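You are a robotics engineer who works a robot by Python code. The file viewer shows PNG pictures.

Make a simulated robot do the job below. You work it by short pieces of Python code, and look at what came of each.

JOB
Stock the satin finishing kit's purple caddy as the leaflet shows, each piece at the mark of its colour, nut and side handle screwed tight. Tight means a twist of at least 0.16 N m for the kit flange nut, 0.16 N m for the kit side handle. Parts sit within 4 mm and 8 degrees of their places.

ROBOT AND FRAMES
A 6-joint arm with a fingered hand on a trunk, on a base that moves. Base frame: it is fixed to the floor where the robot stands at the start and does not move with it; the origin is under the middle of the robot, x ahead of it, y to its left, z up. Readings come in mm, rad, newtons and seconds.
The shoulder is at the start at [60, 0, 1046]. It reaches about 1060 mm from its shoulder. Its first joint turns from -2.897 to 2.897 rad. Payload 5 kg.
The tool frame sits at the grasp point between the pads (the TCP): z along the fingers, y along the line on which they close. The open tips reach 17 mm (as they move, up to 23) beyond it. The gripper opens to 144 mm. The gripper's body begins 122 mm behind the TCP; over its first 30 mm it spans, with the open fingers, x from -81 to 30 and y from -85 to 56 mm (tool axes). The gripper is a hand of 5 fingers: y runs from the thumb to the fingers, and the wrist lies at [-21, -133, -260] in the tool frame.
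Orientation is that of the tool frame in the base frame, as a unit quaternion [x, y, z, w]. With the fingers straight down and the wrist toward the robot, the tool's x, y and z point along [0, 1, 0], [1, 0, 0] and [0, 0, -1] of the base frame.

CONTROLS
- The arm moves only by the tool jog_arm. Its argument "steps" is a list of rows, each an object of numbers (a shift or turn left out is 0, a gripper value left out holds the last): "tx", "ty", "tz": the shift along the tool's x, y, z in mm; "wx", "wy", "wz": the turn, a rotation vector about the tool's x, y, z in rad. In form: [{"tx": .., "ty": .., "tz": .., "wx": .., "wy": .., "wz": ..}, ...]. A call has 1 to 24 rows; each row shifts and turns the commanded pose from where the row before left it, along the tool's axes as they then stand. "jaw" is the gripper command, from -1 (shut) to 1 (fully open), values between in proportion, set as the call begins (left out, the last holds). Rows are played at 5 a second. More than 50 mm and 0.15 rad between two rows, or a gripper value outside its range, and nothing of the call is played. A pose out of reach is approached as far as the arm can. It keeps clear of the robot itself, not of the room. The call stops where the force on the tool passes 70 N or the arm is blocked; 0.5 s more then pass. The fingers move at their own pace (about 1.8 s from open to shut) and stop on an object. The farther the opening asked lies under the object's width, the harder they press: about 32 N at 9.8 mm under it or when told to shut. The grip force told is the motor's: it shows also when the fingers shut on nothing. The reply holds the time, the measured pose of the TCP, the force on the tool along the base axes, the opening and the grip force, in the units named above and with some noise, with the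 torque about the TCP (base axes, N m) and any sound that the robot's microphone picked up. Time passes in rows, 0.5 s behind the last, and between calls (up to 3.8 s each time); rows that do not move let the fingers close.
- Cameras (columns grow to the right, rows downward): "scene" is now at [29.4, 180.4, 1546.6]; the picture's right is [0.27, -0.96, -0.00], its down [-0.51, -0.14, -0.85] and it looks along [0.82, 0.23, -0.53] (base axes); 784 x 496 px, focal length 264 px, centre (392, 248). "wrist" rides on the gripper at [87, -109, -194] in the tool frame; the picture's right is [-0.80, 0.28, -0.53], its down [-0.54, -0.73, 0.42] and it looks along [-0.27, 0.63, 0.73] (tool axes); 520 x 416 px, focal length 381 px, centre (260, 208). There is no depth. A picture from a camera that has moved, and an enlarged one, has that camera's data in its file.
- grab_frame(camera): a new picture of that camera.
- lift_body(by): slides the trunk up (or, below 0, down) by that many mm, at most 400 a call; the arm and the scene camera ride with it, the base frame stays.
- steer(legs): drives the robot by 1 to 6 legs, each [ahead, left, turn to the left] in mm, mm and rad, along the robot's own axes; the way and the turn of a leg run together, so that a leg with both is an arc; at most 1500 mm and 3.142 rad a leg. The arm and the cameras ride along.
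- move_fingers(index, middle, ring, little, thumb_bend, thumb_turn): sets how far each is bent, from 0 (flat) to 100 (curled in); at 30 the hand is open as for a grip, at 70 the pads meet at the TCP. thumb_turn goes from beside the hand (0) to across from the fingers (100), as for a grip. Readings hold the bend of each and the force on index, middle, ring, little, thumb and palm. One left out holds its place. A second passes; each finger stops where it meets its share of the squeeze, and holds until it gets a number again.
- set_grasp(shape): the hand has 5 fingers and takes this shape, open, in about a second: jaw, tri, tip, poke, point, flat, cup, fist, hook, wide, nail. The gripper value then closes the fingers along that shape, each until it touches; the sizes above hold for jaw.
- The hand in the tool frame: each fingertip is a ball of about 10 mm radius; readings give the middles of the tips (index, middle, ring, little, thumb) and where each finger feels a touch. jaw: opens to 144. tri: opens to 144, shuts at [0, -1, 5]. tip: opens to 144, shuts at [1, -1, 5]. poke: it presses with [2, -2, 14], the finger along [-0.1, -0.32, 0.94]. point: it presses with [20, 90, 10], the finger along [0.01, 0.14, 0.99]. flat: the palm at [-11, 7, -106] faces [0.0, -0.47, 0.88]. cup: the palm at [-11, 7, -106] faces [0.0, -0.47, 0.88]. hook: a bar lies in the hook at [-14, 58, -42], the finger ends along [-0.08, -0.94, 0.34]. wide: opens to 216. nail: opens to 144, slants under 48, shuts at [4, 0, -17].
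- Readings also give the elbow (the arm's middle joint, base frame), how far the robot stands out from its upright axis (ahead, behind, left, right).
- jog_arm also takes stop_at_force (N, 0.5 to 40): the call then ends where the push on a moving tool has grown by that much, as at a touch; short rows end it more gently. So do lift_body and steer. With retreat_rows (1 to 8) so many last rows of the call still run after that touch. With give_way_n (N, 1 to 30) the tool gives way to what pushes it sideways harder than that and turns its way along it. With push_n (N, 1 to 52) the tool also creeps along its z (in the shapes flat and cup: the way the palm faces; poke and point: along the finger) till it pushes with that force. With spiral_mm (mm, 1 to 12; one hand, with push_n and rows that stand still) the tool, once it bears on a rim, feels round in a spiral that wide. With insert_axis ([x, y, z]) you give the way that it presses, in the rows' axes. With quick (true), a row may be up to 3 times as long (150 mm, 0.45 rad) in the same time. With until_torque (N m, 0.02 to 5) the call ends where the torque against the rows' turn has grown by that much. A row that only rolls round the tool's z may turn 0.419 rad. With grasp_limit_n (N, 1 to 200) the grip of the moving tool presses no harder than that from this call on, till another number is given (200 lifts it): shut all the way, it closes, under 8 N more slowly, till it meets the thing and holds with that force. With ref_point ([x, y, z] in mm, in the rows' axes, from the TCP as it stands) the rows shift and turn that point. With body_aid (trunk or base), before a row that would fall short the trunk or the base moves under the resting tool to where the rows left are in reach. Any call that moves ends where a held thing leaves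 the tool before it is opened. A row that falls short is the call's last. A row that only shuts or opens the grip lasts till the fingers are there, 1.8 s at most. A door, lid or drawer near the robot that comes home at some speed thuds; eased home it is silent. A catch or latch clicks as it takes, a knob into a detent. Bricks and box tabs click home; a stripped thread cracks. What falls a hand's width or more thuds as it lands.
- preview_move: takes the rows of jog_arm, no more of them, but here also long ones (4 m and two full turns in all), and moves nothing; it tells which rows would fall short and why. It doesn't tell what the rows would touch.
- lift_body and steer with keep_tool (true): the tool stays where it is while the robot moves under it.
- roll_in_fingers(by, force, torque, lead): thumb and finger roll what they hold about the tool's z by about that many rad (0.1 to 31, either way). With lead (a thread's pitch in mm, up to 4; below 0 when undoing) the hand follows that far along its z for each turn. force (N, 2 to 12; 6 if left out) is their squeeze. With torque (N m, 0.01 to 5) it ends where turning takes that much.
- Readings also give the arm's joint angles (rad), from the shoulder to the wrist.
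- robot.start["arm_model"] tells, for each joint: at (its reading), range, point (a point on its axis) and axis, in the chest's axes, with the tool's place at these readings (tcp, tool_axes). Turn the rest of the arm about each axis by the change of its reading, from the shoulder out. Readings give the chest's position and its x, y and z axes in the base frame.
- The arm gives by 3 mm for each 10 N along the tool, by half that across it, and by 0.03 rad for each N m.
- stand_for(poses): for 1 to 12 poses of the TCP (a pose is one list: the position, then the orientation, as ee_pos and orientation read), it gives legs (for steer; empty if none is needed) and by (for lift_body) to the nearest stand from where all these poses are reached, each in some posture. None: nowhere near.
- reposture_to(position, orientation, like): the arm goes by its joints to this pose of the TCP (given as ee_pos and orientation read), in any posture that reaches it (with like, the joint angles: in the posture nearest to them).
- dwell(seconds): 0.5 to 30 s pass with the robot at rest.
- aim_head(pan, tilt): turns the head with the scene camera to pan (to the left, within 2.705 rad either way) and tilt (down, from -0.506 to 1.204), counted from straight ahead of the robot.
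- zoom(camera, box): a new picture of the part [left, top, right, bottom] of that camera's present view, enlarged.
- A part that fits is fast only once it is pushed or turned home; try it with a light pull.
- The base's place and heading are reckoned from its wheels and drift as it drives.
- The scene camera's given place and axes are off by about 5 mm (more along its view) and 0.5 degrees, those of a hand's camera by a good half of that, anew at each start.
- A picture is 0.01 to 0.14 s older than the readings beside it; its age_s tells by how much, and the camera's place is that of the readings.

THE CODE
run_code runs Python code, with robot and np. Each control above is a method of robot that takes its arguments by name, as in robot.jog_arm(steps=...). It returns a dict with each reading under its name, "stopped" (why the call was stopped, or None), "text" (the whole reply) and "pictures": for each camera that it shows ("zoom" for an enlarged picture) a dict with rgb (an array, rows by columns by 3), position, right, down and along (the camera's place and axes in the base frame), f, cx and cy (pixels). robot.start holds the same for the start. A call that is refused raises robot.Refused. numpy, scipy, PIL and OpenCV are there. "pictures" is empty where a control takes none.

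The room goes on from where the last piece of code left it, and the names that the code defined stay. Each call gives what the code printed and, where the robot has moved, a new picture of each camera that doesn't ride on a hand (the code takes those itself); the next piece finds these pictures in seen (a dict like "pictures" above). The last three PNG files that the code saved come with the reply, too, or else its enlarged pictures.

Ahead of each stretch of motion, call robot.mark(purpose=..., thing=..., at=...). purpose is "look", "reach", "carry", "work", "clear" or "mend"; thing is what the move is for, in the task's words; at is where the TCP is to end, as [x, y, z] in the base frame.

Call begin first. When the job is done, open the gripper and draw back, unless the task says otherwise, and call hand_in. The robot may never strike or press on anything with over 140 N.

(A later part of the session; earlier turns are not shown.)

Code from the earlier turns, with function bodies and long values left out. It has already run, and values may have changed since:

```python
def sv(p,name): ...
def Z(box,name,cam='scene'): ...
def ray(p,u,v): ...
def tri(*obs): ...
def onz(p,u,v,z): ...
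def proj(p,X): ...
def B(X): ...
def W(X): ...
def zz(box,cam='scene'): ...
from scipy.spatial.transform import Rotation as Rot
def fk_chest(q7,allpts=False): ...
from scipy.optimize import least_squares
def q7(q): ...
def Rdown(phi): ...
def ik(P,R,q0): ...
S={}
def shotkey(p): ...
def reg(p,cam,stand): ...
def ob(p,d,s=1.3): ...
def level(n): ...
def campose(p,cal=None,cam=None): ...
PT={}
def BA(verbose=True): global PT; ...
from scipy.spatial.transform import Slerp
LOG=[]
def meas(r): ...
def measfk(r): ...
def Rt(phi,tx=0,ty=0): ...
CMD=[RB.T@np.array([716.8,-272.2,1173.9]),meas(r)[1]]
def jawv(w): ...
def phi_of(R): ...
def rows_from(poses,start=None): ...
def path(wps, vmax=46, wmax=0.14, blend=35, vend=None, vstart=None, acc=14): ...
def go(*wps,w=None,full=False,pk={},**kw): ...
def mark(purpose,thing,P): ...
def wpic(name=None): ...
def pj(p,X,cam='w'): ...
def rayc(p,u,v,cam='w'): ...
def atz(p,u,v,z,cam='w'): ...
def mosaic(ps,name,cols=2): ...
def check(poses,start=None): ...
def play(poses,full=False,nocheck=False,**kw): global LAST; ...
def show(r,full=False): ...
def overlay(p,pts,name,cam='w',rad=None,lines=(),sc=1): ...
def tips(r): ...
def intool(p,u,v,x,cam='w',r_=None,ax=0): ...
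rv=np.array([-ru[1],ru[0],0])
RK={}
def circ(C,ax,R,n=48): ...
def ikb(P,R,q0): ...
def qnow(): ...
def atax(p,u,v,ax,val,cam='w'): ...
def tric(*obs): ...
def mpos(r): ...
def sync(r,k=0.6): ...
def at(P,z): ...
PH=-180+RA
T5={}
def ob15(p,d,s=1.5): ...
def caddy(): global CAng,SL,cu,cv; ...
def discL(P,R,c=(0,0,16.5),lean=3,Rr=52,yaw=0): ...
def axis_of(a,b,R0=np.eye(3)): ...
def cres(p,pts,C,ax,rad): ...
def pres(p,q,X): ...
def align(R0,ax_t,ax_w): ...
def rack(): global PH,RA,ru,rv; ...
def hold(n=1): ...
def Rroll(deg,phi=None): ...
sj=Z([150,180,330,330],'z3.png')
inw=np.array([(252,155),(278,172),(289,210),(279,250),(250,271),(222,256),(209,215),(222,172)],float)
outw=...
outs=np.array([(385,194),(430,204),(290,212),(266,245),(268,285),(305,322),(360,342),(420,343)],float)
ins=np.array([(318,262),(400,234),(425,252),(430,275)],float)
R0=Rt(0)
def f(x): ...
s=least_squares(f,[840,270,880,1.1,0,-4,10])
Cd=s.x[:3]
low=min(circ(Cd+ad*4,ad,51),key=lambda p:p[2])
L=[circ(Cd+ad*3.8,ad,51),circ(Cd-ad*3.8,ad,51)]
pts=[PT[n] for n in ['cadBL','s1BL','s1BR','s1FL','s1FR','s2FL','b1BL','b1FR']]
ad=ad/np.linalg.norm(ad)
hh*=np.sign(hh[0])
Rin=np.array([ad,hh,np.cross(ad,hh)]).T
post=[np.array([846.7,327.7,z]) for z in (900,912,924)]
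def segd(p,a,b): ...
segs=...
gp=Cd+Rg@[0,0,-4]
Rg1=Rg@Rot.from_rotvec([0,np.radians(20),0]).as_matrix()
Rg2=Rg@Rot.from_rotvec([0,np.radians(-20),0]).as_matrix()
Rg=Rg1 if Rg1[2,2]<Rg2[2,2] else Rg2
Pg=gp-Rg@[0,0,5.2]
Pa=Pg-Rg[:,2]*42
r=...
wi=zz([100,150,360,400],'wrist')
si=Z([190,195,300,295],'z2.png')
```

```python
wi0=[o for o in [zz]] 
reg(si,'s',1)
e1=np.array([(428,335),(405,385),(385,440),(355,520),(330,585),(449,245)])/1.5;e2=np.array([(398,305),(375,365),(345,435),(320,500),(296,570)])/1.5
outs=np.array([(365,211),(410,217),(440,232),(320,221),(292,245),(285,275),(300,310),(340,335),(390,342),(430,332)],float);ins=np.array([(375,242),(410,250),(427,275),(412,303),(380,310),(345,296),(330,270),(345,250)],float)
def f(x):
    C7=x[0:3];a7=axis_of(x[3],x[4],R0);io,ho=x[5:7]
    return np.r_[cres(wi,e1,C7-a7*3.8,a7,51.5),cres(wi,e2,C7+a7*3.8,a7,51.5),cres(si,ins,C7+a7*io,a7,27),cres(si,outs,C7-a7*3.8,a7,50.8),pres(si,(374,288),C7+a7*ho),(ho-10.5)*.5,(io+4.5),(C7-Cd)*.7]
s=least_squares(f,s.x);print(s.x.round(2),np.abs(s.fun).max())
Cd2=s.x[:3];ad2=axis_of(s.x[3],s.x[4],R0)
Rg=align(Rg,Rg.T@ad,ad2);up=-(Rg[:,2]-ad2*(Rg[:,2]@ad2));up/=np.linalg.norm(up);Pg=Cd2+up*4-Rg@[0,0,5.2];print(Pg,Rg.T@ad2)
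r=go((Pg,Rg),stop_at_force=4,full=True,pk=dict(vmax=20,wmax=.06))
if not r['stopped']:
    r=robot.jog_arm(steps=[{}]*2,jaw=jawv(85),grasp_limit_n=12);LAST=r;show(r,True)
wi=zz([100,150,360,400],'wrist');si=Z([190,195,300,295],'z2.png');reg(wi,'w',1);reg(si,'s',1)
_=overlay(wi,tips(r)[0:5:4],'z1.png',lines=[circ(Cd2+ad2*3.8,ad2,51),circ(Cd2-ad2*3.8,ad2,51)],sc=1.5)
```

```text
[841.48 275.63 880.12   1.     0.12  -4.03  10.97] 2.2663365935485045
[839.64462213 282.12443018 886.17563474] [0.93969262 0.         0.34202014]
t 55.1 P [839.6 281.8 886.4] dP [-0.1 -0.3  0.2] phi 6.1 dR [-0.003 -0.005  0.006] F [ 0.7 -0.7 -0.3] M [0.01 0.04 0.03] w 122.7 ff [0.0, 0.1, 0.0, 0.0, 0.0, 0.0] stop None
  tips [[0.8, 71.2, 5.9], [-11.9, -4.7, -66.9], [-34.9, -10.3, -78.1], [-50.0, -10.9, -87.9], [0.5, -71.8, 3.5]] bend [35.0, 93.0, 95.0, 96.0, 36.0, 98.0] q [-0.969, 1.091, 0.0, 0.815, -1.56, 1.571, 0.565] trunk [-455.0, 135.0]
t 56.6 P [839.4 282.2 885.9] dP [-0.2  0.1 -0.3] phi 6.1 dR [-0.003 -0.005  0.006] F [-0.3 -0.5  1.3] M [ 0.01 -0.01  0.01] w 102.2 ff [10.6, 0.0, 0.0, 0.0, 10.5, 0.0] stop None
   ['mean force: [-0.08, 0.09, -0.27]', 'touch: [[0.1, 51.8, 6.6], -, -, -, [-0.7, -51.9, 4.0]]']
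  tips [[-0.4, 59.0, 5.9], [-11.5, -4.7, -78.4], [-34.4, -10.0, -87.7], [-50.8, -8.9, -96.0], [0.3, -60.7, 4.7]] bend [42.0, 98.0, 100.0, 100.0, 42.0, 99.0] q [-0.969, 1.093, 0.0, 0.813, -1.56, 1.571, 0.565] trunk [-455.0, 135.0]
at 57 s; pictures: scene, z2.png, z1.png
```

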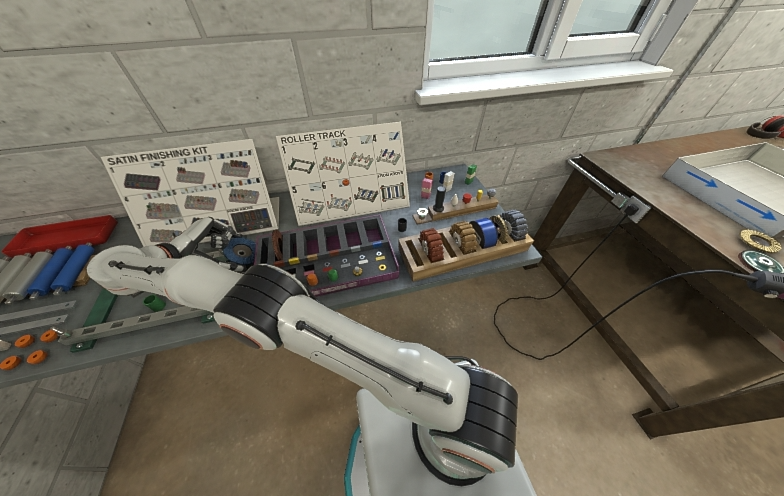

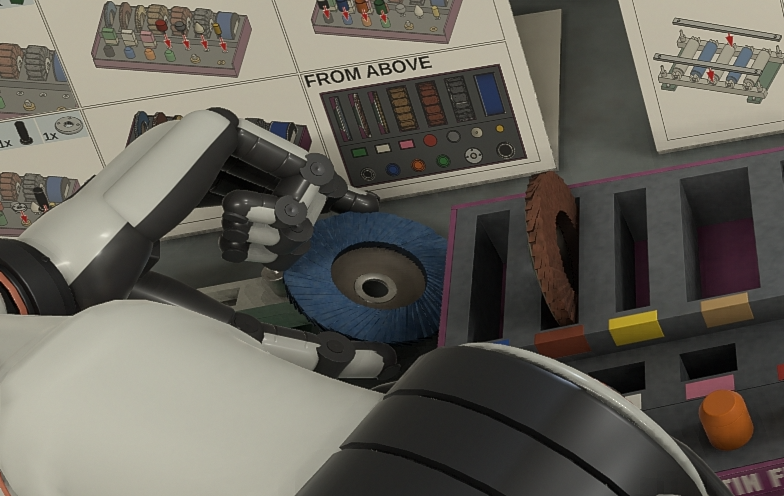

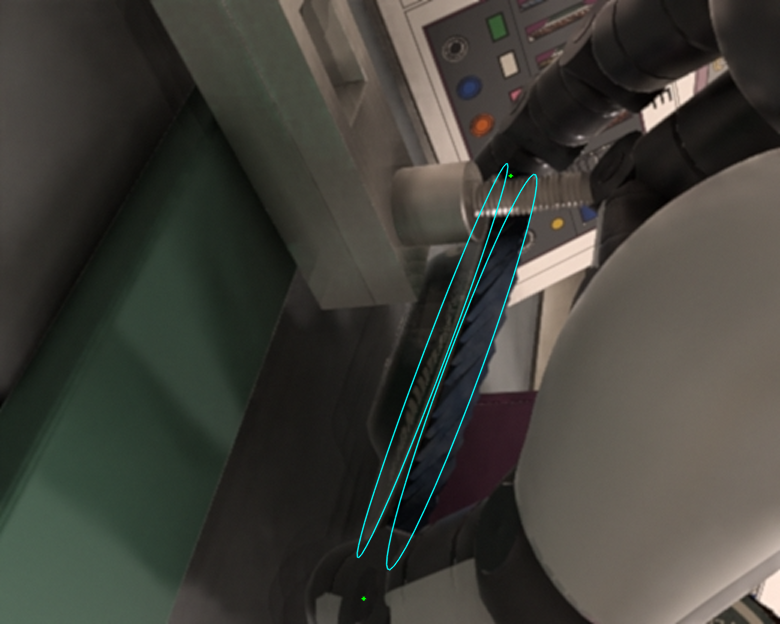

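```python
P,R=CMD;ct=R.T@(Cd2-P);axt=R.T@ad2
Rp=align(Rt(CAng),axt,cv);T=(PT['s1BL']+PT['s1BR']+PT['s1FL']+PT['s1FR'])/4-cv*4.6
Ph=at(T,970)-Rp@ct;print(ct,Ph,Rp.round(2))
sl=Slerp([0,1],Rot.from_matrix([R,Rp]))
mark('carry','blue flap disc',at(T,912)-Rp@ct)
r=go((P+[-4,-6,35],R),([825,258,972],sl(.45).as_matrix()),([808,215,982],sl(.93).as_matrix()),(Ph,Rp),full=True,pk=dict(vmax=30,wmax=.1,blend=25));sync(r)
wi=zz([130,190,360,400],'wrist');si=Z([225,195,325,290],'z2.png');reg(wi,'w',1);reg(si,'s',1)
P,R=meas(r);C=P+R@ct;a_=R@axt;L=[circ(C+a_*3.8,a_,51),circ(C-a_*3.8,a_,51),circ(C-a_*4,a_,27)]
overlay(si,[],'z2.png','s',lines=L)
_=overlay(wi,[PT[n] for n in ['cadBL','s1BL','s1BR','s1FL','s1FR']],'z1.png',lines=L[:2],sc=1.5)
```

```text
[-1.36808057  0.          8.95877048] [803.78855674 190.79105031 978.88640163] [[-0.    1.   -0.  ]
 [ 0.94  0.    0.34]
 [ 0.34  0.   -0.94]]
t 59.7 P [802.4 190.8 979.6] dP [-1.4  0.   0.7] phi 0.2 dR [-0.004  0.004 -0.003] F [-0.4 -1.6 -1. ] M [0.04 0.03 0.04] w 101.3 ff [10.7, 0.1, 0.0, 0.0, 10.2, 0.0] stop None
   ['touch: [[0.7, 52.0, 6.4], -, -, -, [-1.1, -51.8, 4.3]]']
  tips [[0.1, 59.7, 5.3], [-12.1, -3.2, -82.8], [-36.4, -5.9, -93.6], [-52.5, -8.3, -101.1], [1.2, -59.6, 5.2]] bend [42.0, 100.0, 100.0, 100.0, 42.0, 99.0] q [-0.567, 0.271, 0.0, 1.789, -0.342, 0.424, 0.754] trunk [-455.0, 135.0]
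at 60 s; pictures: scene, z2.png, z1.png
```

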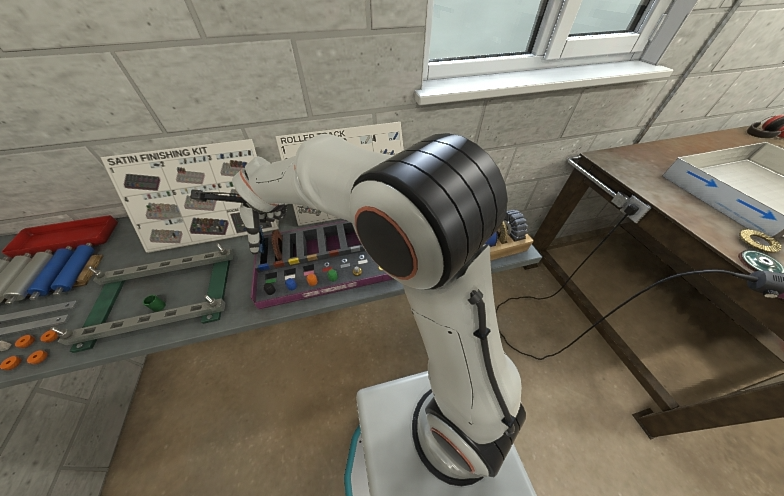

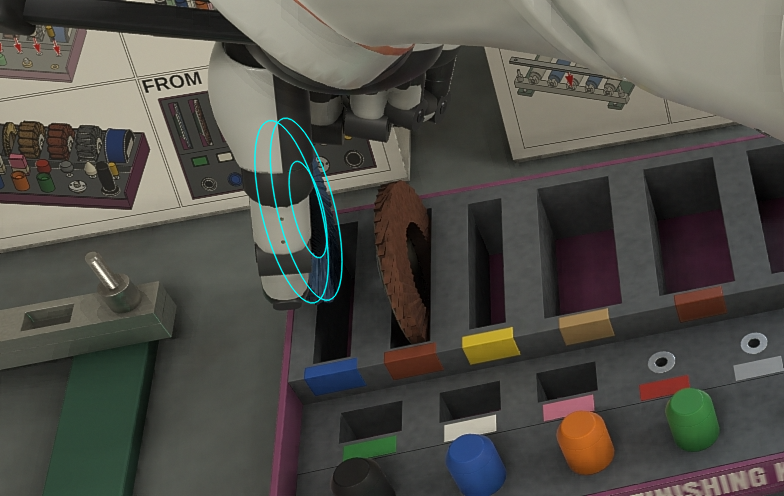

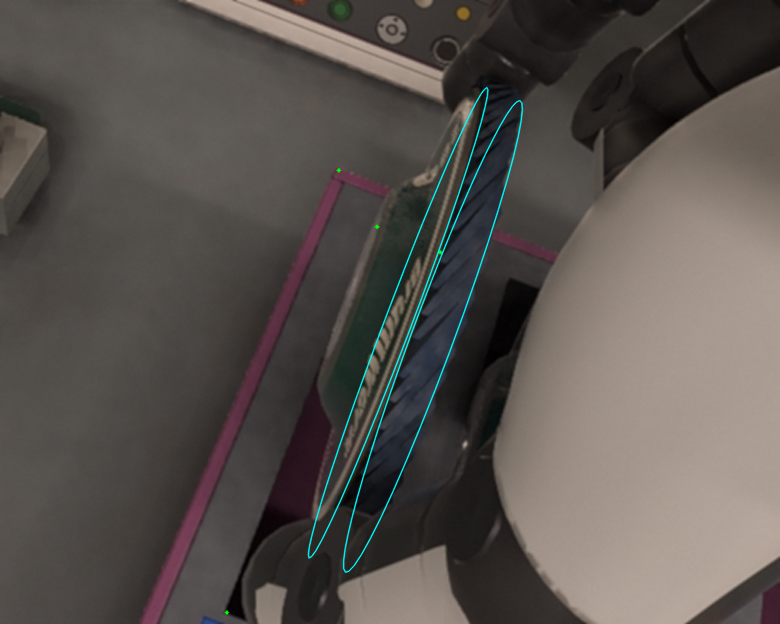

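```python
gax=np.array([0,0,5.2]);T1=T-cv*0.5
def gp_pose(z,Rr): return (at(T1,z)-Rr@gax,Rr)
r=go(gp_pose(941,Rp),gp_pose(926,Rroll(7)),gp_pose(915,Rroll(3)),stop_at_force=4,full=True,pk=dict(vmax=18,wmax=.12,blend=10))
wi=zz([130,190,360,400],'wrist');sv(wi,'z1.png');si=Z([225,195,325,290],'z2.png')
```

```text
t 62.9 P [803.6 192.3 922.6] dP [-0.1  0.5  2.4] phi -0.1 dR [-0.006  0.007  0.004] F [-2.2  2.3  0.4] M [ 0.04  0.01 -0.11] w 100.5 ff [10.2, 0.0, 0.1, 0.0, 11.5, 0.0] stop stopped in row 5: the force on the tool changed by as much as was asked; the commanded pose now lies on the row's line, as far along as the tool got
   ['touch: [[1.5, 53.1, 7.3], -, -, -, [-0.6, -54.0, 4.7]]', "stopped in row 5: the force on the tool changed by as much as was asked; the commanded pose now lies on the row's line, as far along as the tool got"]
  tips [[0.4, 59.5, 5.9], [-12.1, -3.2, -82.8], [-36.4, -5.9, -93.6], [-52.5, -8.3, -101.1], [1.2, -61.0, 5.0]] bend [42.0, 100.0, 100.0, 100.0, 42.0, 99.0] q [-0.681, 0.424, 0.0, 1.67, -0.841, 0.679, 0.998] trunk [-455.0, 135.0]
at 63 s; pictures: scene, z1.png, z2.png
```

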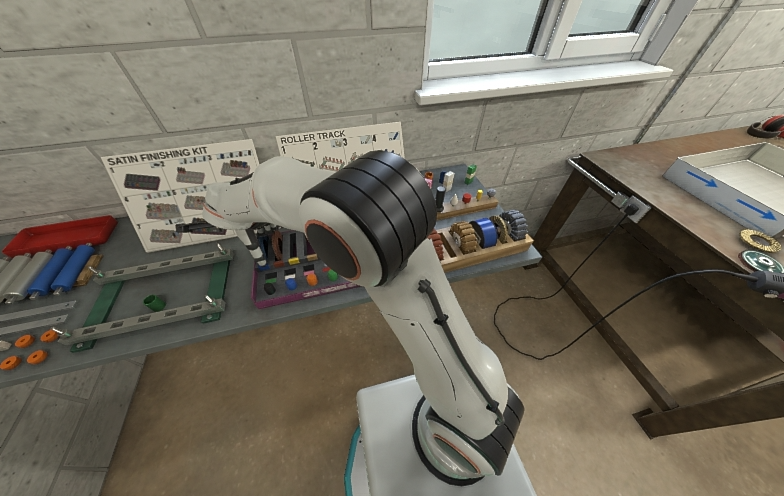

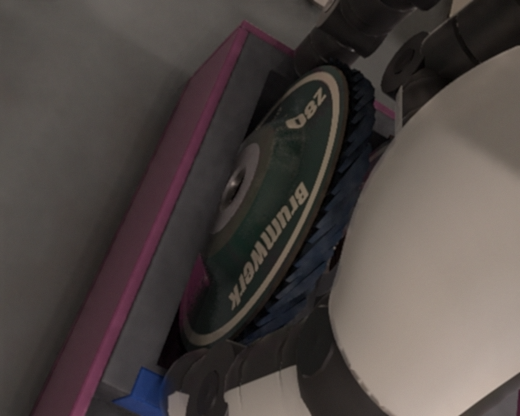

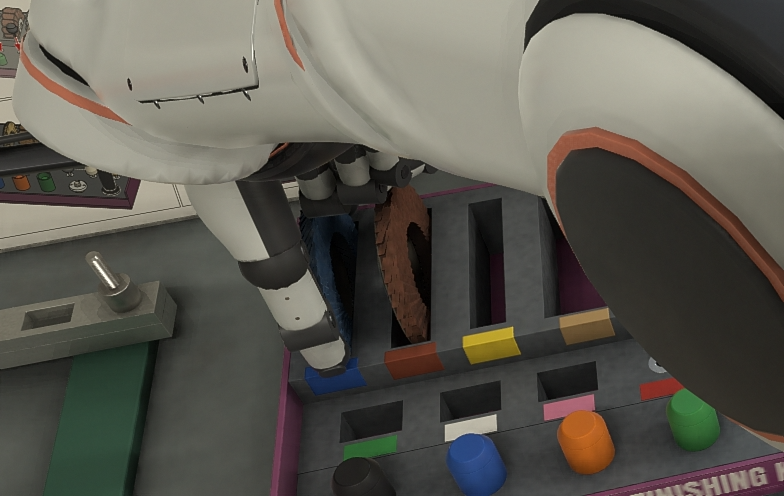

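```python
def leg(wps,purposes,w=None,pre=0,zsplit=None,pk={},**kw):
    # one flowing path; marks: purposes=[(purpose,thing,at) for the first part, (..) for the rest]
    ps=hold(pre)+path(wps,**pk);t=check(ps)
    if 'every row' not in t: raise RuntimeError(t)
    if w is not None: kw['jaw']=jawv(w)
    if len(purposes)==1: mark(*purposes[0]);r=play(ps,nocheck=True,**kw)
    else:
        k=[i for i,p in enumerate(ps) if p[0][2]>=zsplit][0]+1;k=max(k,len(ps)-24)
        mark(*purposes[0]);r=play(ps[:k],nocheck=True,**kw)
        if r['stopped']: return r
        mark(*purposes[1]);r=play(ps[k:],nocheck=True)
    if not r['stopped']: sync(r)
    return r
G=RK['yellow']+rv*2.6;P0=CMD[0].copy()
r=leg([(at(P0,926),CMD[1]),(at(P0,1000),Rt(0)),([770,-120,1030],Rt(-80)),(at(G,1005),Rt(PH+5)),(at(G,955),Rt(PH))],[('clear','blue flap disc',at(P0,1000)),('reach','yellow flap disc',at(G,921))],w=114,pre=2,zsplit=990,pk=dict(blend=50))
Tn=zz([140,210,330,400],'wrist');reg(Tn,'w',1);C=RK['yellow'].copy();C[2]=906;ax=rv+np.array([0,0,.05])
overlay(Tn,[PT['rYFR'],PT['rYFL']],'z1.png',lines=[circ(C+rv*6.9,ax,49.5),circ(C-rv*.7,ax,49.5)],sc=1.5)
s9=Z([235,205,345,300],'z2.png');wpic('z3.png');
```

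```text
t 65.2 P [ 804.2  172.9 1001.3] dP [ 2.5 -2.1 -0.4] phi -4.0 dR [ 0.008  0.014 -0.007] F [ 0.6 -0.   0. ] M [-0.02  0.01  0.01] w 115.1 ff [0.1, 0.0, 0.1, 0.1, 0.0, 0.0] stop None
t 70.9 P [ 697.7 -531.6  951.6] dP [ 1.8 -1.  -3.4] phi -177.3 dR [-0.006 -0.006 -0.001] F [ 0.3 -0.5  0.1] M [-0.04  0.01  0.  ] w 115.1 ff [0.1, 0.0, 0.0, 0.0, 0.0, 0.0] stop None
at 71 s; pictures: scene, z1.png, z2.png, z3.png
```

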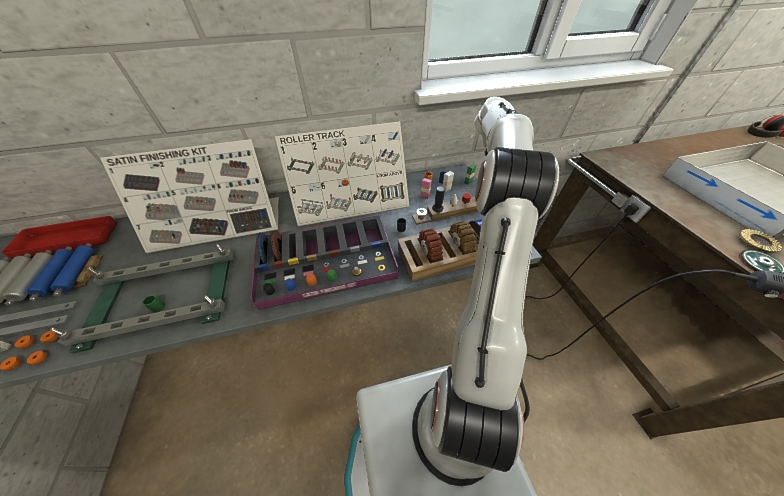

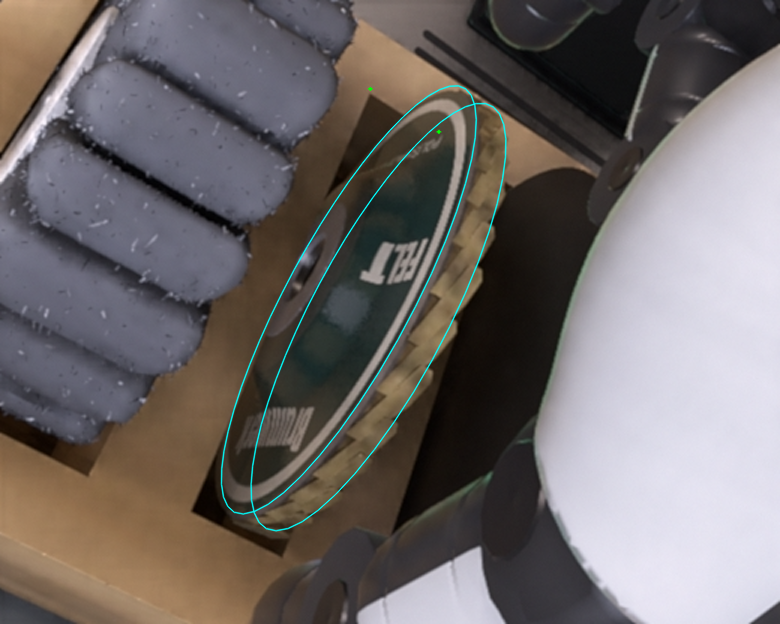

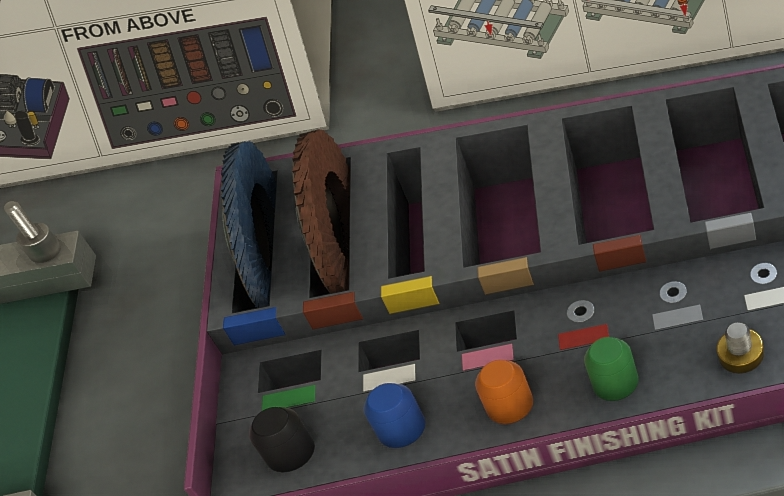

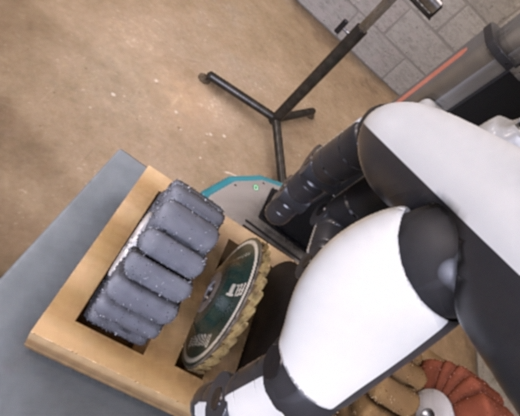

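```python
sync(r,0.7)
r=go((at(G,920.5),Rt(PH)),stop_at_force=6,pk=dict(vmax=20,wmax=.06))
assert not r['stopped']
r=robot.jog_arm(steps=[{}]*2,jaw=jawv(82),grasp_limit_n=10);LAST=r;show(r,True);rg=r
assert r['finger forces'][0]>4
T=(PT['s3BL']+PT['s3BR'])/2-cu*51.7-cv*4.4
r=leg([(at(G,1035),Rt(PH)),([720,-300,1045],Rt(-120)),([790,40,1040],Rt(-15)),(at(T,1030),Rt(CAng,0,2.3)),(at(T,985),Rt(CAng,0,2.3))],[('carry','yellow flap disc',at(T,922))],pk=dict(blend=40),full=True)
wh=zz([130,190,330,400],'wrist');reg(wh,'w',1);sh=Z([235,195,345,300],'z3.png');reg(sh,'s',1)
L=discL(*meas(r),(-.3,0,14.5),2.3,49.5)
overlay(sh,[],'z3.png','s',lines=L[:2])
_=overlay(wh,[PT[n] for n in ['s3BL','s3BR','s3FR','s2FR','s2BR']],'z2.png',lines=L,sc=1.5)
```

```text
t 72.6 P [ 695.8 -532.6  922.1] dP [-0.1 -2.   1.6] phi -177.3 dR [-0.003 -0.005 -0.001] F [-0.2 -0.2  0.5] M [0.02 0.03 0.  ] w 115.1 ff [0.0, 0.1, 0.1, 0.0, 0.0, 0.0] stop None
t 74.1 P [ 695.6 -532.6  922.4] dP [-0.3 -2.   1.9] phi -177.3 dR [-0.003 -0.005 -0.001] F [-0.5  0.  -0.1] M [0.01 0.03 0.01] w 93.3 ff [9.6, 0.0, 0.0, 0.1, 8.4, 0.0] stop None
   ['mean force: [-0.33, -0.21, -0.05]', 'touch: [[-0.2, 48.8, 6.9], -, -, -, [0.0, -50.8, 6.9]]']
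  tips [[0.1, 54.8, 4.7], [-12.3, -4.6, -78.6], [-35.0, -9.3, -88.1], [-50.7, -9.8, -96.8], [0.0, -58.5, 4.1]] bend [44.0, 98.0, 100.0, 100.0, 44.0, 99.0] q [0.473, 0.754, 0.0, 1.145, -1.141, 2.278, 1.799] trunk [-455.0, 135.0]
t 78.2 P [ 735.4 -217.3 1044.5] dP [-1.9 -1.3  0.7] phi -94.0 dR [ 0.006  0.001 -0.001] F [ 0.2  0.  -0.3] M [ 0.   -0.02  0.02] w 93.4 ff [9.4, 0.1, 0.0, 0.0, 9.0, 0.0] stop None
   ['touch: [[-0.1, 48.8, 6.5], -, -, -, [-0.6, -51.2, 7.5]]']
  tips [[0.8, 55.7, 6.1], [-12.2, -3.0, -83.9], [-36.0, -5.6, -93.7], [-52.6, -7.3, -99.9], [0.0, -58.5, 4.1]] bend [44.0, 100.0, 100.0, 100.0, 44.0, 99.0] q [-0.227, 0.168, 0.0, 1.7, -1.178, 1.808, 1.408] trunk [-455.0, 135.0]
t 81.4 P [803.8 105.2 983. ] dP [-0.2 -1.8 -2. ] phi 0.5 dR [ 0.008  0.    -0.006] F [-0.4 -0.1 -0.6] M [ 0.03 -0.   -0.04] w 92.2 ff [8.6, 0.1, 0.1, 0.0, 8.4, 0.0] stop None
   ['touch: [[-0.2, 48.2, 6.0], -, -, -, [0.5, -49.8, 6.3]]']
  tips [[-0.2, 55.4, 6.3], [-12.2, -3.0, -83.9], [-36.0, -5.6, -93.7], [-52.6, -7.3, -99.9], [0.0, -58.5, 4.1]] bend [44.0, 100.0, 100.0, 100.0, 44.0, 99.0] q [-0.552, 0.241, 0.0, 1.761, -0.684, 0.714, 0.702] trunk [-455.0, 135.0]
at 81 s; pictures: scene, z3.png, z2.png
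```

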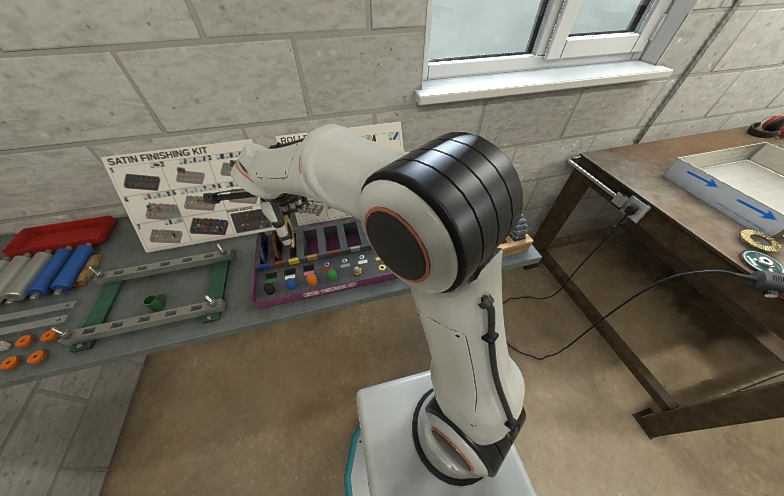

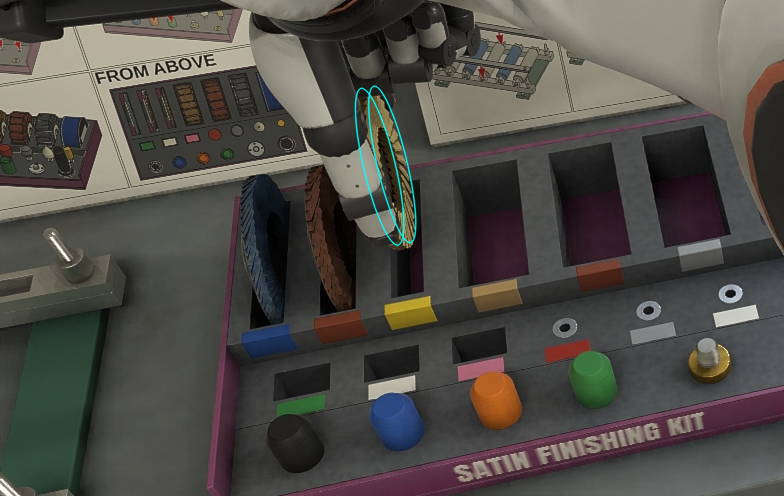

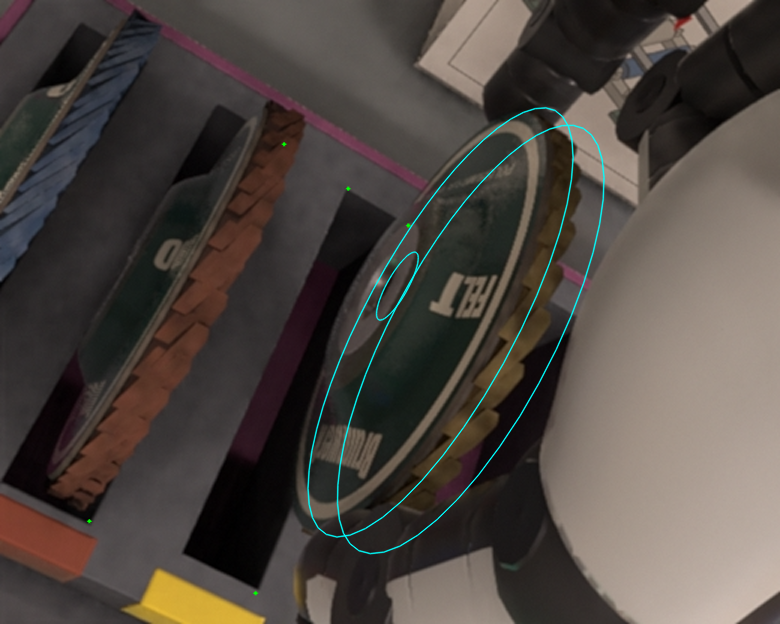

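```python
def sync(r,k=0.35):
    P,R=mpos(r),meas(r)[1];CMD[0]=CMD[0]+k*(P-CMD[0]);CMD[1]=CMD[1]@Rot.from_rotvec(k*Rot.from_matrix(CMD[1].T@R).as_rotvec()).as_matrix()
ob15(wh,dict(s3BL=(347,190),s3FL=(182,552),s3FR=(257,589),s2FL=(3,482),s2BL=(218,104)))
ob(sh,dict(s4BL=(452,171),s4BR=(517,160),s4FR=(529,274),s5BL=(548,154),s6BL=(643,138),s6BR=(705,127),s6FR=(730,235),s5FR=(631,255),s3FL=(391,299),hR=(565,327),hG=(649,310),hW=(730,294)))
SD=BA();caddy();rack()
ringy=np.array([(515,127),(533,170),(520,240),(490,320),(440,410),(385,480),(330,511),(309,480)])/1.5;outy=np.array([(378,92),(398,130),(412,185),(415,230),(407,248)],float)
P,R=meas(r)
def f(x):
    C7=P+R@x[0:3];a7=axis_of(x[3],x[4],R)
    return np.r_[cres(wh,ringy,C7+a7*5.8,a7,x[5]),cres(sh,outy,C7-a7*3.8,a7,49.5),(x[2]-16.5)/3,(x[5]-44)/2,(x[3]-.04)*10]
s=least_squares(f,[1,0,17,.04,0,44]);print(s.x.round(2),np.abs(s.fun).max(),np.degrees(s.x[3:5]))
ct=s.x[:3];Rp=align(Rt(CAng),axis_of(s.x[3],s.x[4]),cv)
T=(PT['s3BL']+PT['s3BR']+PT['s3FL']+PT['s3FR'])/4-cv*4.6
Pp=at(T,906.5)-Rp@ct;print(Pp,np.linalg.norm(PT['s3FL']-PT['s3FR']))
```

```text
rms 0.5 levels {'bench': np.float64(847.7), 'blk': np.float64(880.2), 'cadtop': np.float64(902.0), 'deck': np.float64(881.2), 'foam': np.float64(902.4), 'peg': np.float64(909.0), 'rack': np.float64(897.7)} sd [2.8 2.8 2.8 2.7 2.7 3.  2.6]
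s [-4.0193 -1.0367  2.7984 -0.0054 -0.0057  0.0006] 
w [-1.6894  0.4062 -0.6185 -0.0031 -0.0031 -0.0001] sd [1.4638 1.1426 1.9301 0.0018 0.0018 0.0014] 
st [-5.6135  0.1935  0.0031]
  out slK (70, 389) [0.3 2.8]
caddy angle 0.1 {1: [804.7, 197.0, 902.4], 2: [804.6, 154.4, 902.4], 3: [804.4, 111.3, 902.4], 4: [804.9, 57.4, 902.4], 5: [805.1, -8.5, 902.4], 6: [804.9, -74.8, 902.4], 7: [804.8, -143.2, 902.4]}
2.66 {'brown': [682.1, -246.1, 897.8], 'red': [684.7, -300.7, 897.8], 'blue': [687.3, -354.8, 897.6], 'tan': [689.8, -408.9, 897.7], 'roll': [692.9, -477.2, 897.8], 'yellow': [696.3, -533.4, 897.7], 'grey': [698.5, -587.4, 897.7]}
[ 0.13 -0.92 17.35  0.05  0.01 44.35] 1.3453261855335017 [3.13831381 0.45118749]
[805.36573576 105.81025917 923.81906849] 19.98136212324617
at 81 s; pictures: none, as the robot has not moved
```

```python
r=go((Pp+[0,0,50],Rp),(Pp+[0,0,-3],Rp),stop_at_force=4,full=True,pk=dict(vmax=20,wmax=.06,blend=6))
wi=zz([130,190,360,400],'wrist');sv(wi,'z1.png');s8=Z([235,195,345,300],'z2.png')
```

```text
t 84.6 P [803.6 103.4 925.3] dP [-1.7 -2.4  4.5] phi 0.4 dR [-0.003  0.002  0.003] F [ 0.6 -0.3  0.4] M [0.   0.01 0.  ] w 92.1 ff [9.1, 0.1, 0.0, 0.1, 8.7, 0.1] stop stopped in row 4: the force on the tool changed by as much as was asked; the commanded pose now lies on the row's line, as far along as the tool got
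   ['touch: [[0.0, 47.5, 6.0], -, -, -, [-0.6, -50.9, 6.4]]', "stopped in row 4: the force on the tool changed by as much as was asked; the commanded pose now lies on the row's line, as far along as the tool got"]
  tips [[-0.2, 55.4, 6.3], [-12.2, -3.0, -83.9], [-36.0, -5.6, -93.7], [-52.6, -7.3, -99.9], [0.0, -58.5, 4.1]] bend [45.0, 100.0, 100.0, 100.0, 44.0, 99.0] q [-0.545, 0.298, 0.0, 1.843, -0.757, 0.552, 0.887] trunk [-455.0, 135.0]
at 85 s; pictures: scene, z1.png, z2.png
```

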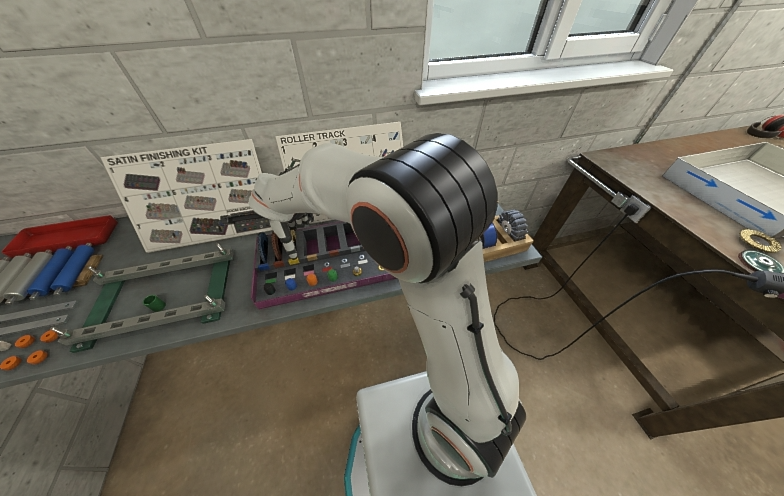

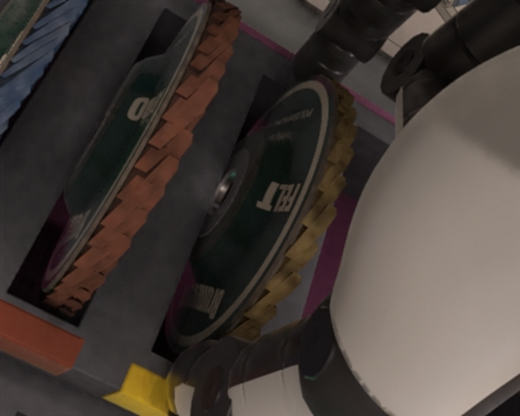

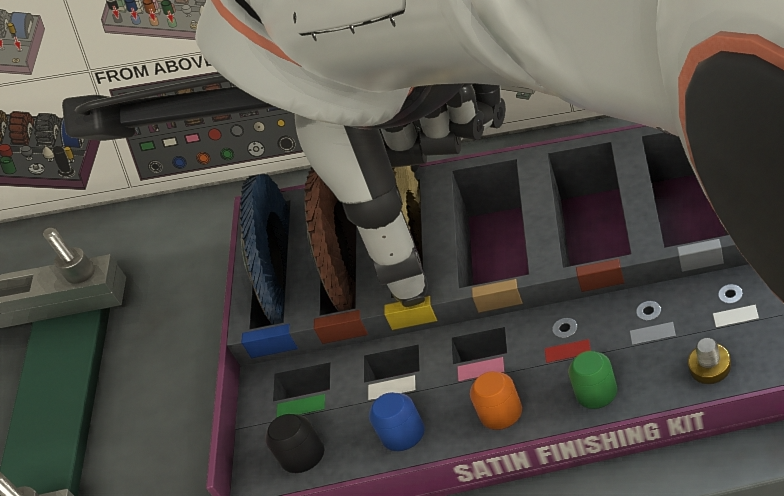

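```python
for r_,P_,R_ in LOG: print(r_['t'],(meas(r_)[0]-P_).round(1),(measfk(r_)[0]-meas(r_)[0]).round(1),r_['robot x, y, heading'],r_['chest position'],bool(r_['stopped']))
def mpos(r): return meas(r)[0]
def wheelL(C,ax,Rr,hw): return [circ(C+ax*hw,ax,Rr),circ(C-ax*hw,ax,Rr)]
L=wheelL(at(RK['red'],908),rv,51,19)+wheelL(at(RK['tan'],908),rv,51,19)
overlay(T5['b'],[],'z1.png',lines=L,sc=1.5)
overlay(S['wb'],[],'z2.png',lines=L,sc=1.5)
_=overlay(S['wc'],[],'z3.png',lines=wheelL(at(RK['roll'],905),rv,48.5,22)+wheelL(at(RK['grey'],908),rv,51,19),sc=1.5)
```

```text
4.9 [ -80.4 -174.4   75.8] [-0.5  0.2 -1.1] [234.8, -111.0, 0.385] [233.1, -109.7, 1044.9] False
8.3 [ 1.6 -0.6 -2.4] [0.7 1.5 1. ] [234.8, -110.9, 0.385] [234.7, -108.8, 1046.0] False
12.5 [-0.   0.2  1.1] [ 0.7  1.  -0.1] [234.8, -110.9, 0.385] [235.2, -108.7, 1046.0] False
14.7 [ 0.4 -0.4 -1.3] [-1.7 -0.4  0.8] [234.8, -110.9, 0.385] [233.4, -110.6, 1045.0] False
20.0 [-1.5 -0.5  0.3] [-0.2  0.4 -0.8] [234.8, -110.9, 0.385] [234.2, -109.4, 1044.7] False
23.1 [-1.4 -1.   0.8] [-1.   0.4 -0.7] [234.8, -110.9, 0.385] [234.0, -109.0, 1044.7] False
26.3 [-0.8  1.1  3.8] [-0.3  0.3 -1.3] [234.8, -110.9, 0.385] [234.0, -109.1, 1044.6] True
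28.8 [-0.9 -0.5  0.7] [ 1.2 -0.  -0.2] [234.8, -111.0, 0.385] [234.0, -109.2, 1044.7] False
34.3 [-0.9  0.1 -3.7] [ 1.7  0.8 -0.3] [234.8, -110.9, 0.385] [234.8, -109.6, 1045.1] False
36.0 [-1.9 -0.1 -0.5] [ 1.3  2.1 -0.5] [234.8, -110.9, 0.385] [234.8, -109.6, 1045.1] False
40.8 [-1.6 -0.8  1.9] [-0.4  0.9 -2.3] [234.8, -110.9, 0.385] [233.9, -109.1, 1044.2] False
44.3 [-0.6  1.1 -0.4] [-1. -1.  1.] [234.8, -110.9, 0.385] [233.6, -109.4, 1045.9] False
46.4 [-1.4 -0.4 -0.4] [-0.9 -0.1  0.9] [234.8, -110.9, 0.385] [233.6, -109.5, 1045.9] False
50.6 [-0.8 -0.3  0.2] [ 0.1 -0.6  1.5] [234.8, -110.9, 0.385] [233.6, -109.3, 1045.9] False
53.1 [ 0.7  0.3 -0.7] [-0.3  0.3  0.9] [234.8, -111.0, 0.385] [233.6, -107.9, 1044.8] False
55.1 [-0.1 -0.3  0.2] [ 0.5  0.6 -0.3] [234.8, -110.9, 0.385] [233.7, -107.9, 1044.8] False
59.7 [-1.4  0.   0.7] [0.  0.1 1.6] [234.8, -110.9, 0.385] [233.3, -109.2, 1046.1] False
62.9 [-0.1  0.5  2.4] [ 0.1 -0.3  0.3] [234.8, -111.0, 0.385] [233.1, -108.9, 1046.0] True
65.2 [ 2.5 -2.1 -0.4] [-0.6  0.3  0.1] [234.8, -111.0, 0.385] [233.3, -109.1, 1046.0] False
70.9 [ 1.8 -1.  -3.4] [-0.3  2.6 -0.9] [234.8, -110.9, 0.385] [234.4, -109.3, 1044.7] False
72.6 [-0.1 -2.   1.6] [ 0.9  2.5 -1.4] [234.8, -110.9, 0.385] [234.5, -109.4, 1044.7] False
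78.2 [-1.9 -1.3  0.7] [-0.8  1.9 -1.4] [234.8, -110.9, 0.385] [233.0, -109.2, 1044.8] False
81.4 [-0.2 -1.8 -2. ] [-0.7 -0.2 -0.4] [234.8, -110.9, 0.385] [234.1, -110.1, 1044.9] False
84.6 [-1.7 -2.4  4.5] [ 0.6  0.8 -1.1] [234.8, -110.9, 0.385] [234.1, -110.1, 1044.8] True
at 85 s; pictures: z1.png, z2.png, z3.png
```

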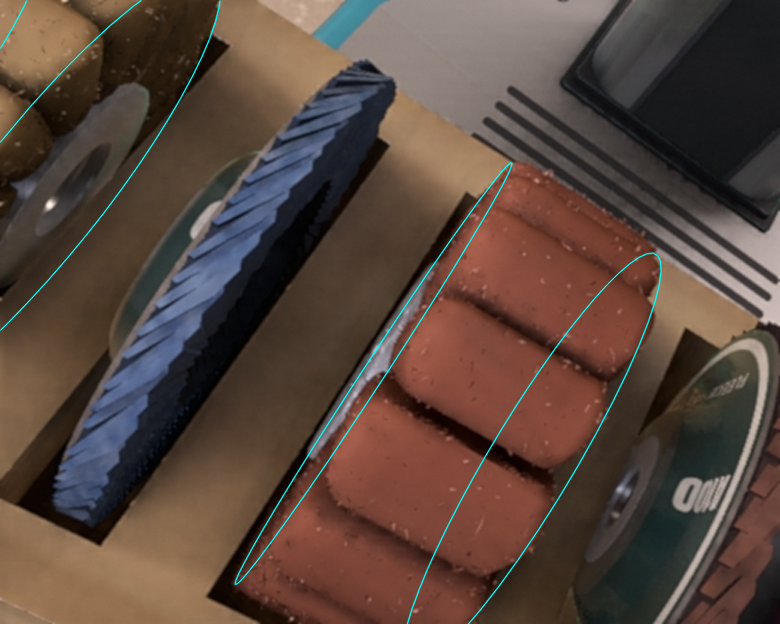

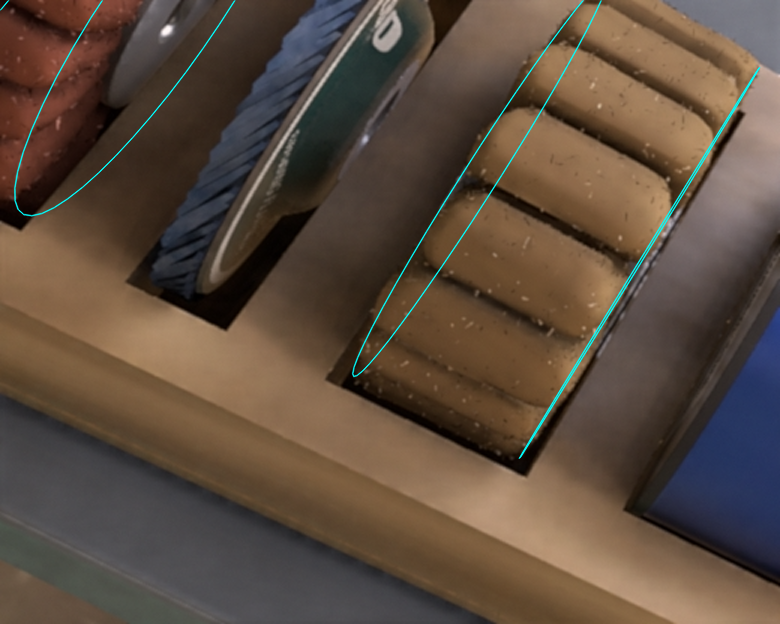

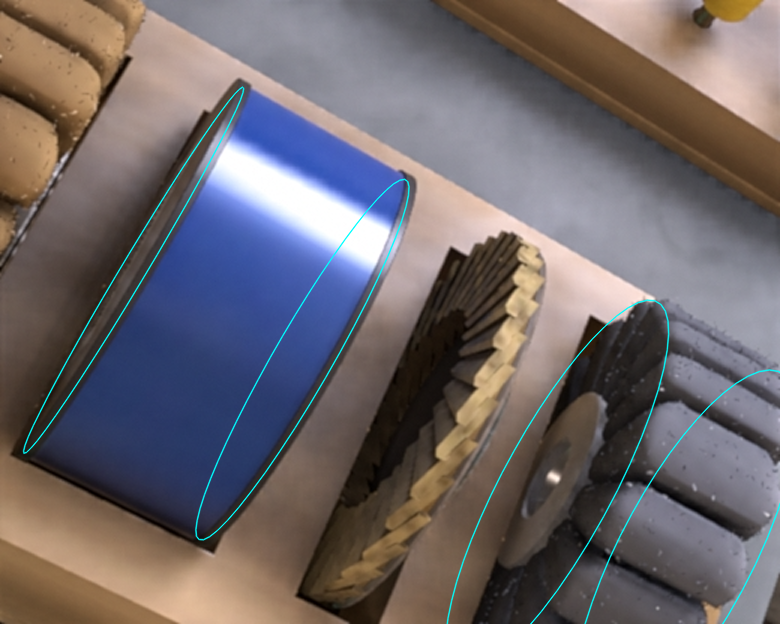

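```python
rY=[x[0] for x in LOG if x[0]['t']==70.9][0]
print('middle DIP',intool(Tn,625/1.5,168/1.5,-2,r_=rY),'PIP',intool(Tn,662/1.5,12/1.5,-4,r_=rY),rY['fingertips'])
print('closed: middle DIP/PIP',intool(wh,645/1.5,108/1.5,-3,r_=[x[0] for x in LOG if x[0]['t']==81.4][0]))
```

```text
middle DIP [ -2.   -0.9 -47.1] PIP [ -4.   36.8 -42.8] [[0.4, 67.0, 6.3], [-12.4, -4.8, -66.7], [-35.2, -10.5, -78.8], [-51.1, -10.8, -88.1], [0.7, -69.1, 4.2]]
closed: middle DIP/PIP [ -3.   33.8 -38.6]
at 85 s; pictures: none, as the robot has not moved
```

```python
P0=CMD[0].copy()
r=leg([(at(P0,985),Rt(0)),([790,20,1020],Rt(-25))],[('clear','yellow flap disc',[790,20,1020])],w=112,pre=2,pk=dict(blend=40,vend=20))
mark('reach','red wheel',at(RK['red'],922))
r=robot.set_grasp(shape='tri');LAST=r;show(r,True)
wk=wpic('z1.png');s8=Z([235,195,345,300],'z2.png')
```

```text
t 87.5 P [ 791.3   22.4 1019.8] dP [ 1.3  2.4 -0.2] phi -25.1 dR [0.003 0.006 0.001] F [ 0.4 -0.3 -0.4] M [-0.01  0.03 -0.03] w 111.5 ff [0.0, 0.0, 0.0, 0.0, 0.0, 0.1] stop None
t 88.4 P [ 790.9   22.3 1019.3] dP [ 0.5  1.4 -0.6] phi -24.9 dR [-0.001 -0.002 -0.002] F [ 0.3 -0.1  0.1] M [-0.03 -0.01  0.  ] w 134.2 ff [0.1, 0.1, 0.1, 0.0, 0.0, 0.0] stop None
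  tips [[12.2, 80.1, 4.8], [-12.0, 74.0, 6.1], [-35.7, -9.9, -77.9], [-50.9, -12.0, -87.9], [-0.1, -83.1, 3.1]] bend [30.0, 35.0, 95.0, 96.0, 33.0, 97.0] q [-0.538, 0.168, 0.0, 1.759, -0.956, 1.084, 1.002] trunk [-455.0, 135.0]
at 89 s; pictures: scene, z1.png, z2.png
```

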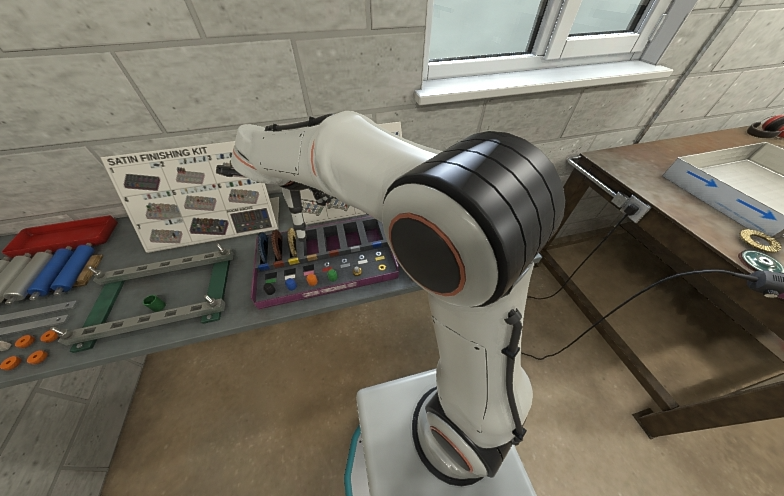

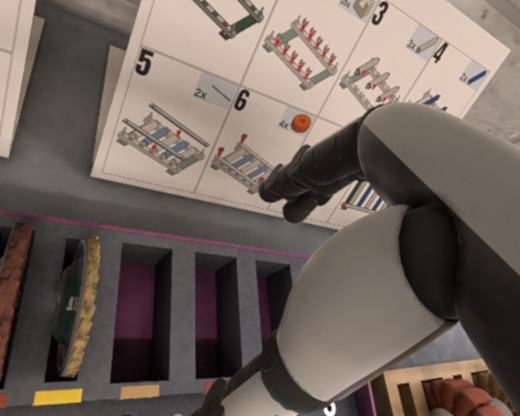

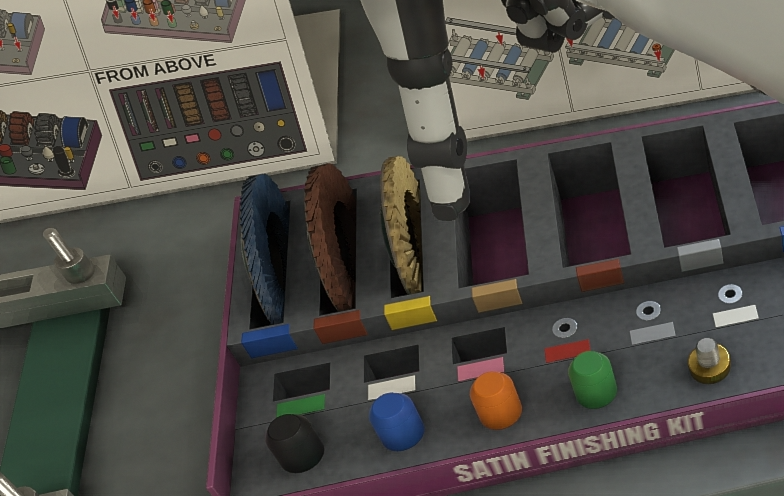

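```python
Tk=zz([90,225,310,410],'wrist');reg(Tk,'w',1)
overlay(Tk,[PT[n] for n in ['s4BL','s4BR','s4FR','s5BL','s5BR','s6BL']],'z1.png',sc=1.5)
def grip(w,F,n=2,full=True):
    global LAST
    r=robot.jog_arm(steps=[{}]*n,jaw=jawv(w),grasp_limit_n=F);LAST=r;show(r,full);return r
G=RK['red'].copy()
r=leg([([730,-170,1020],Rt(-100)),(at(G,1000),Rt(PH+5)),(at(G,945),Rt(PH))],[('reach','red wheel',at(G,922))],w=118,pk=dict(blend=50,vend=12),full=True)
Tn=zz([120,200,330,410],'wrist');reg(Tn,'w',1)
_=overlay(Tn,[PT['rRFR'],PT['rRFL'],PT['rRBL']],'z2.png',lines=wheelL(at(G,908),rv,51,19),sc=1.5)
```

```text
t 97.0 P [ 688.5 -300.4  944.7] dP [ 3.8  0.3 -0.3] phi -177.2 dR [-0.001  0.006 -0.003] F [-0.1  0.2 -0.8] M [0.   0.01 0.02] w 118.4 ff [0.1, 0.1, 0.0, 0.0, 0.0, 0.0] stop None
  tips [[11.7, 69.2, 5.5], [-12.2, 68.3, 5.2], [-35.7, -9.9, -77.9], [-50.9, -12.0, -87.9], [0.3, -69.3, 4.5]] bend [37.0, 37.0, 95.0, 96.0, 37.0, 98.0] q [0.124, 0.49, 0.0, 1.503, -0.915, 2.236, 2.175] trunk [-455.0, 135.0]
at 97 s; pictures: scene, z1.png, z2.png
```

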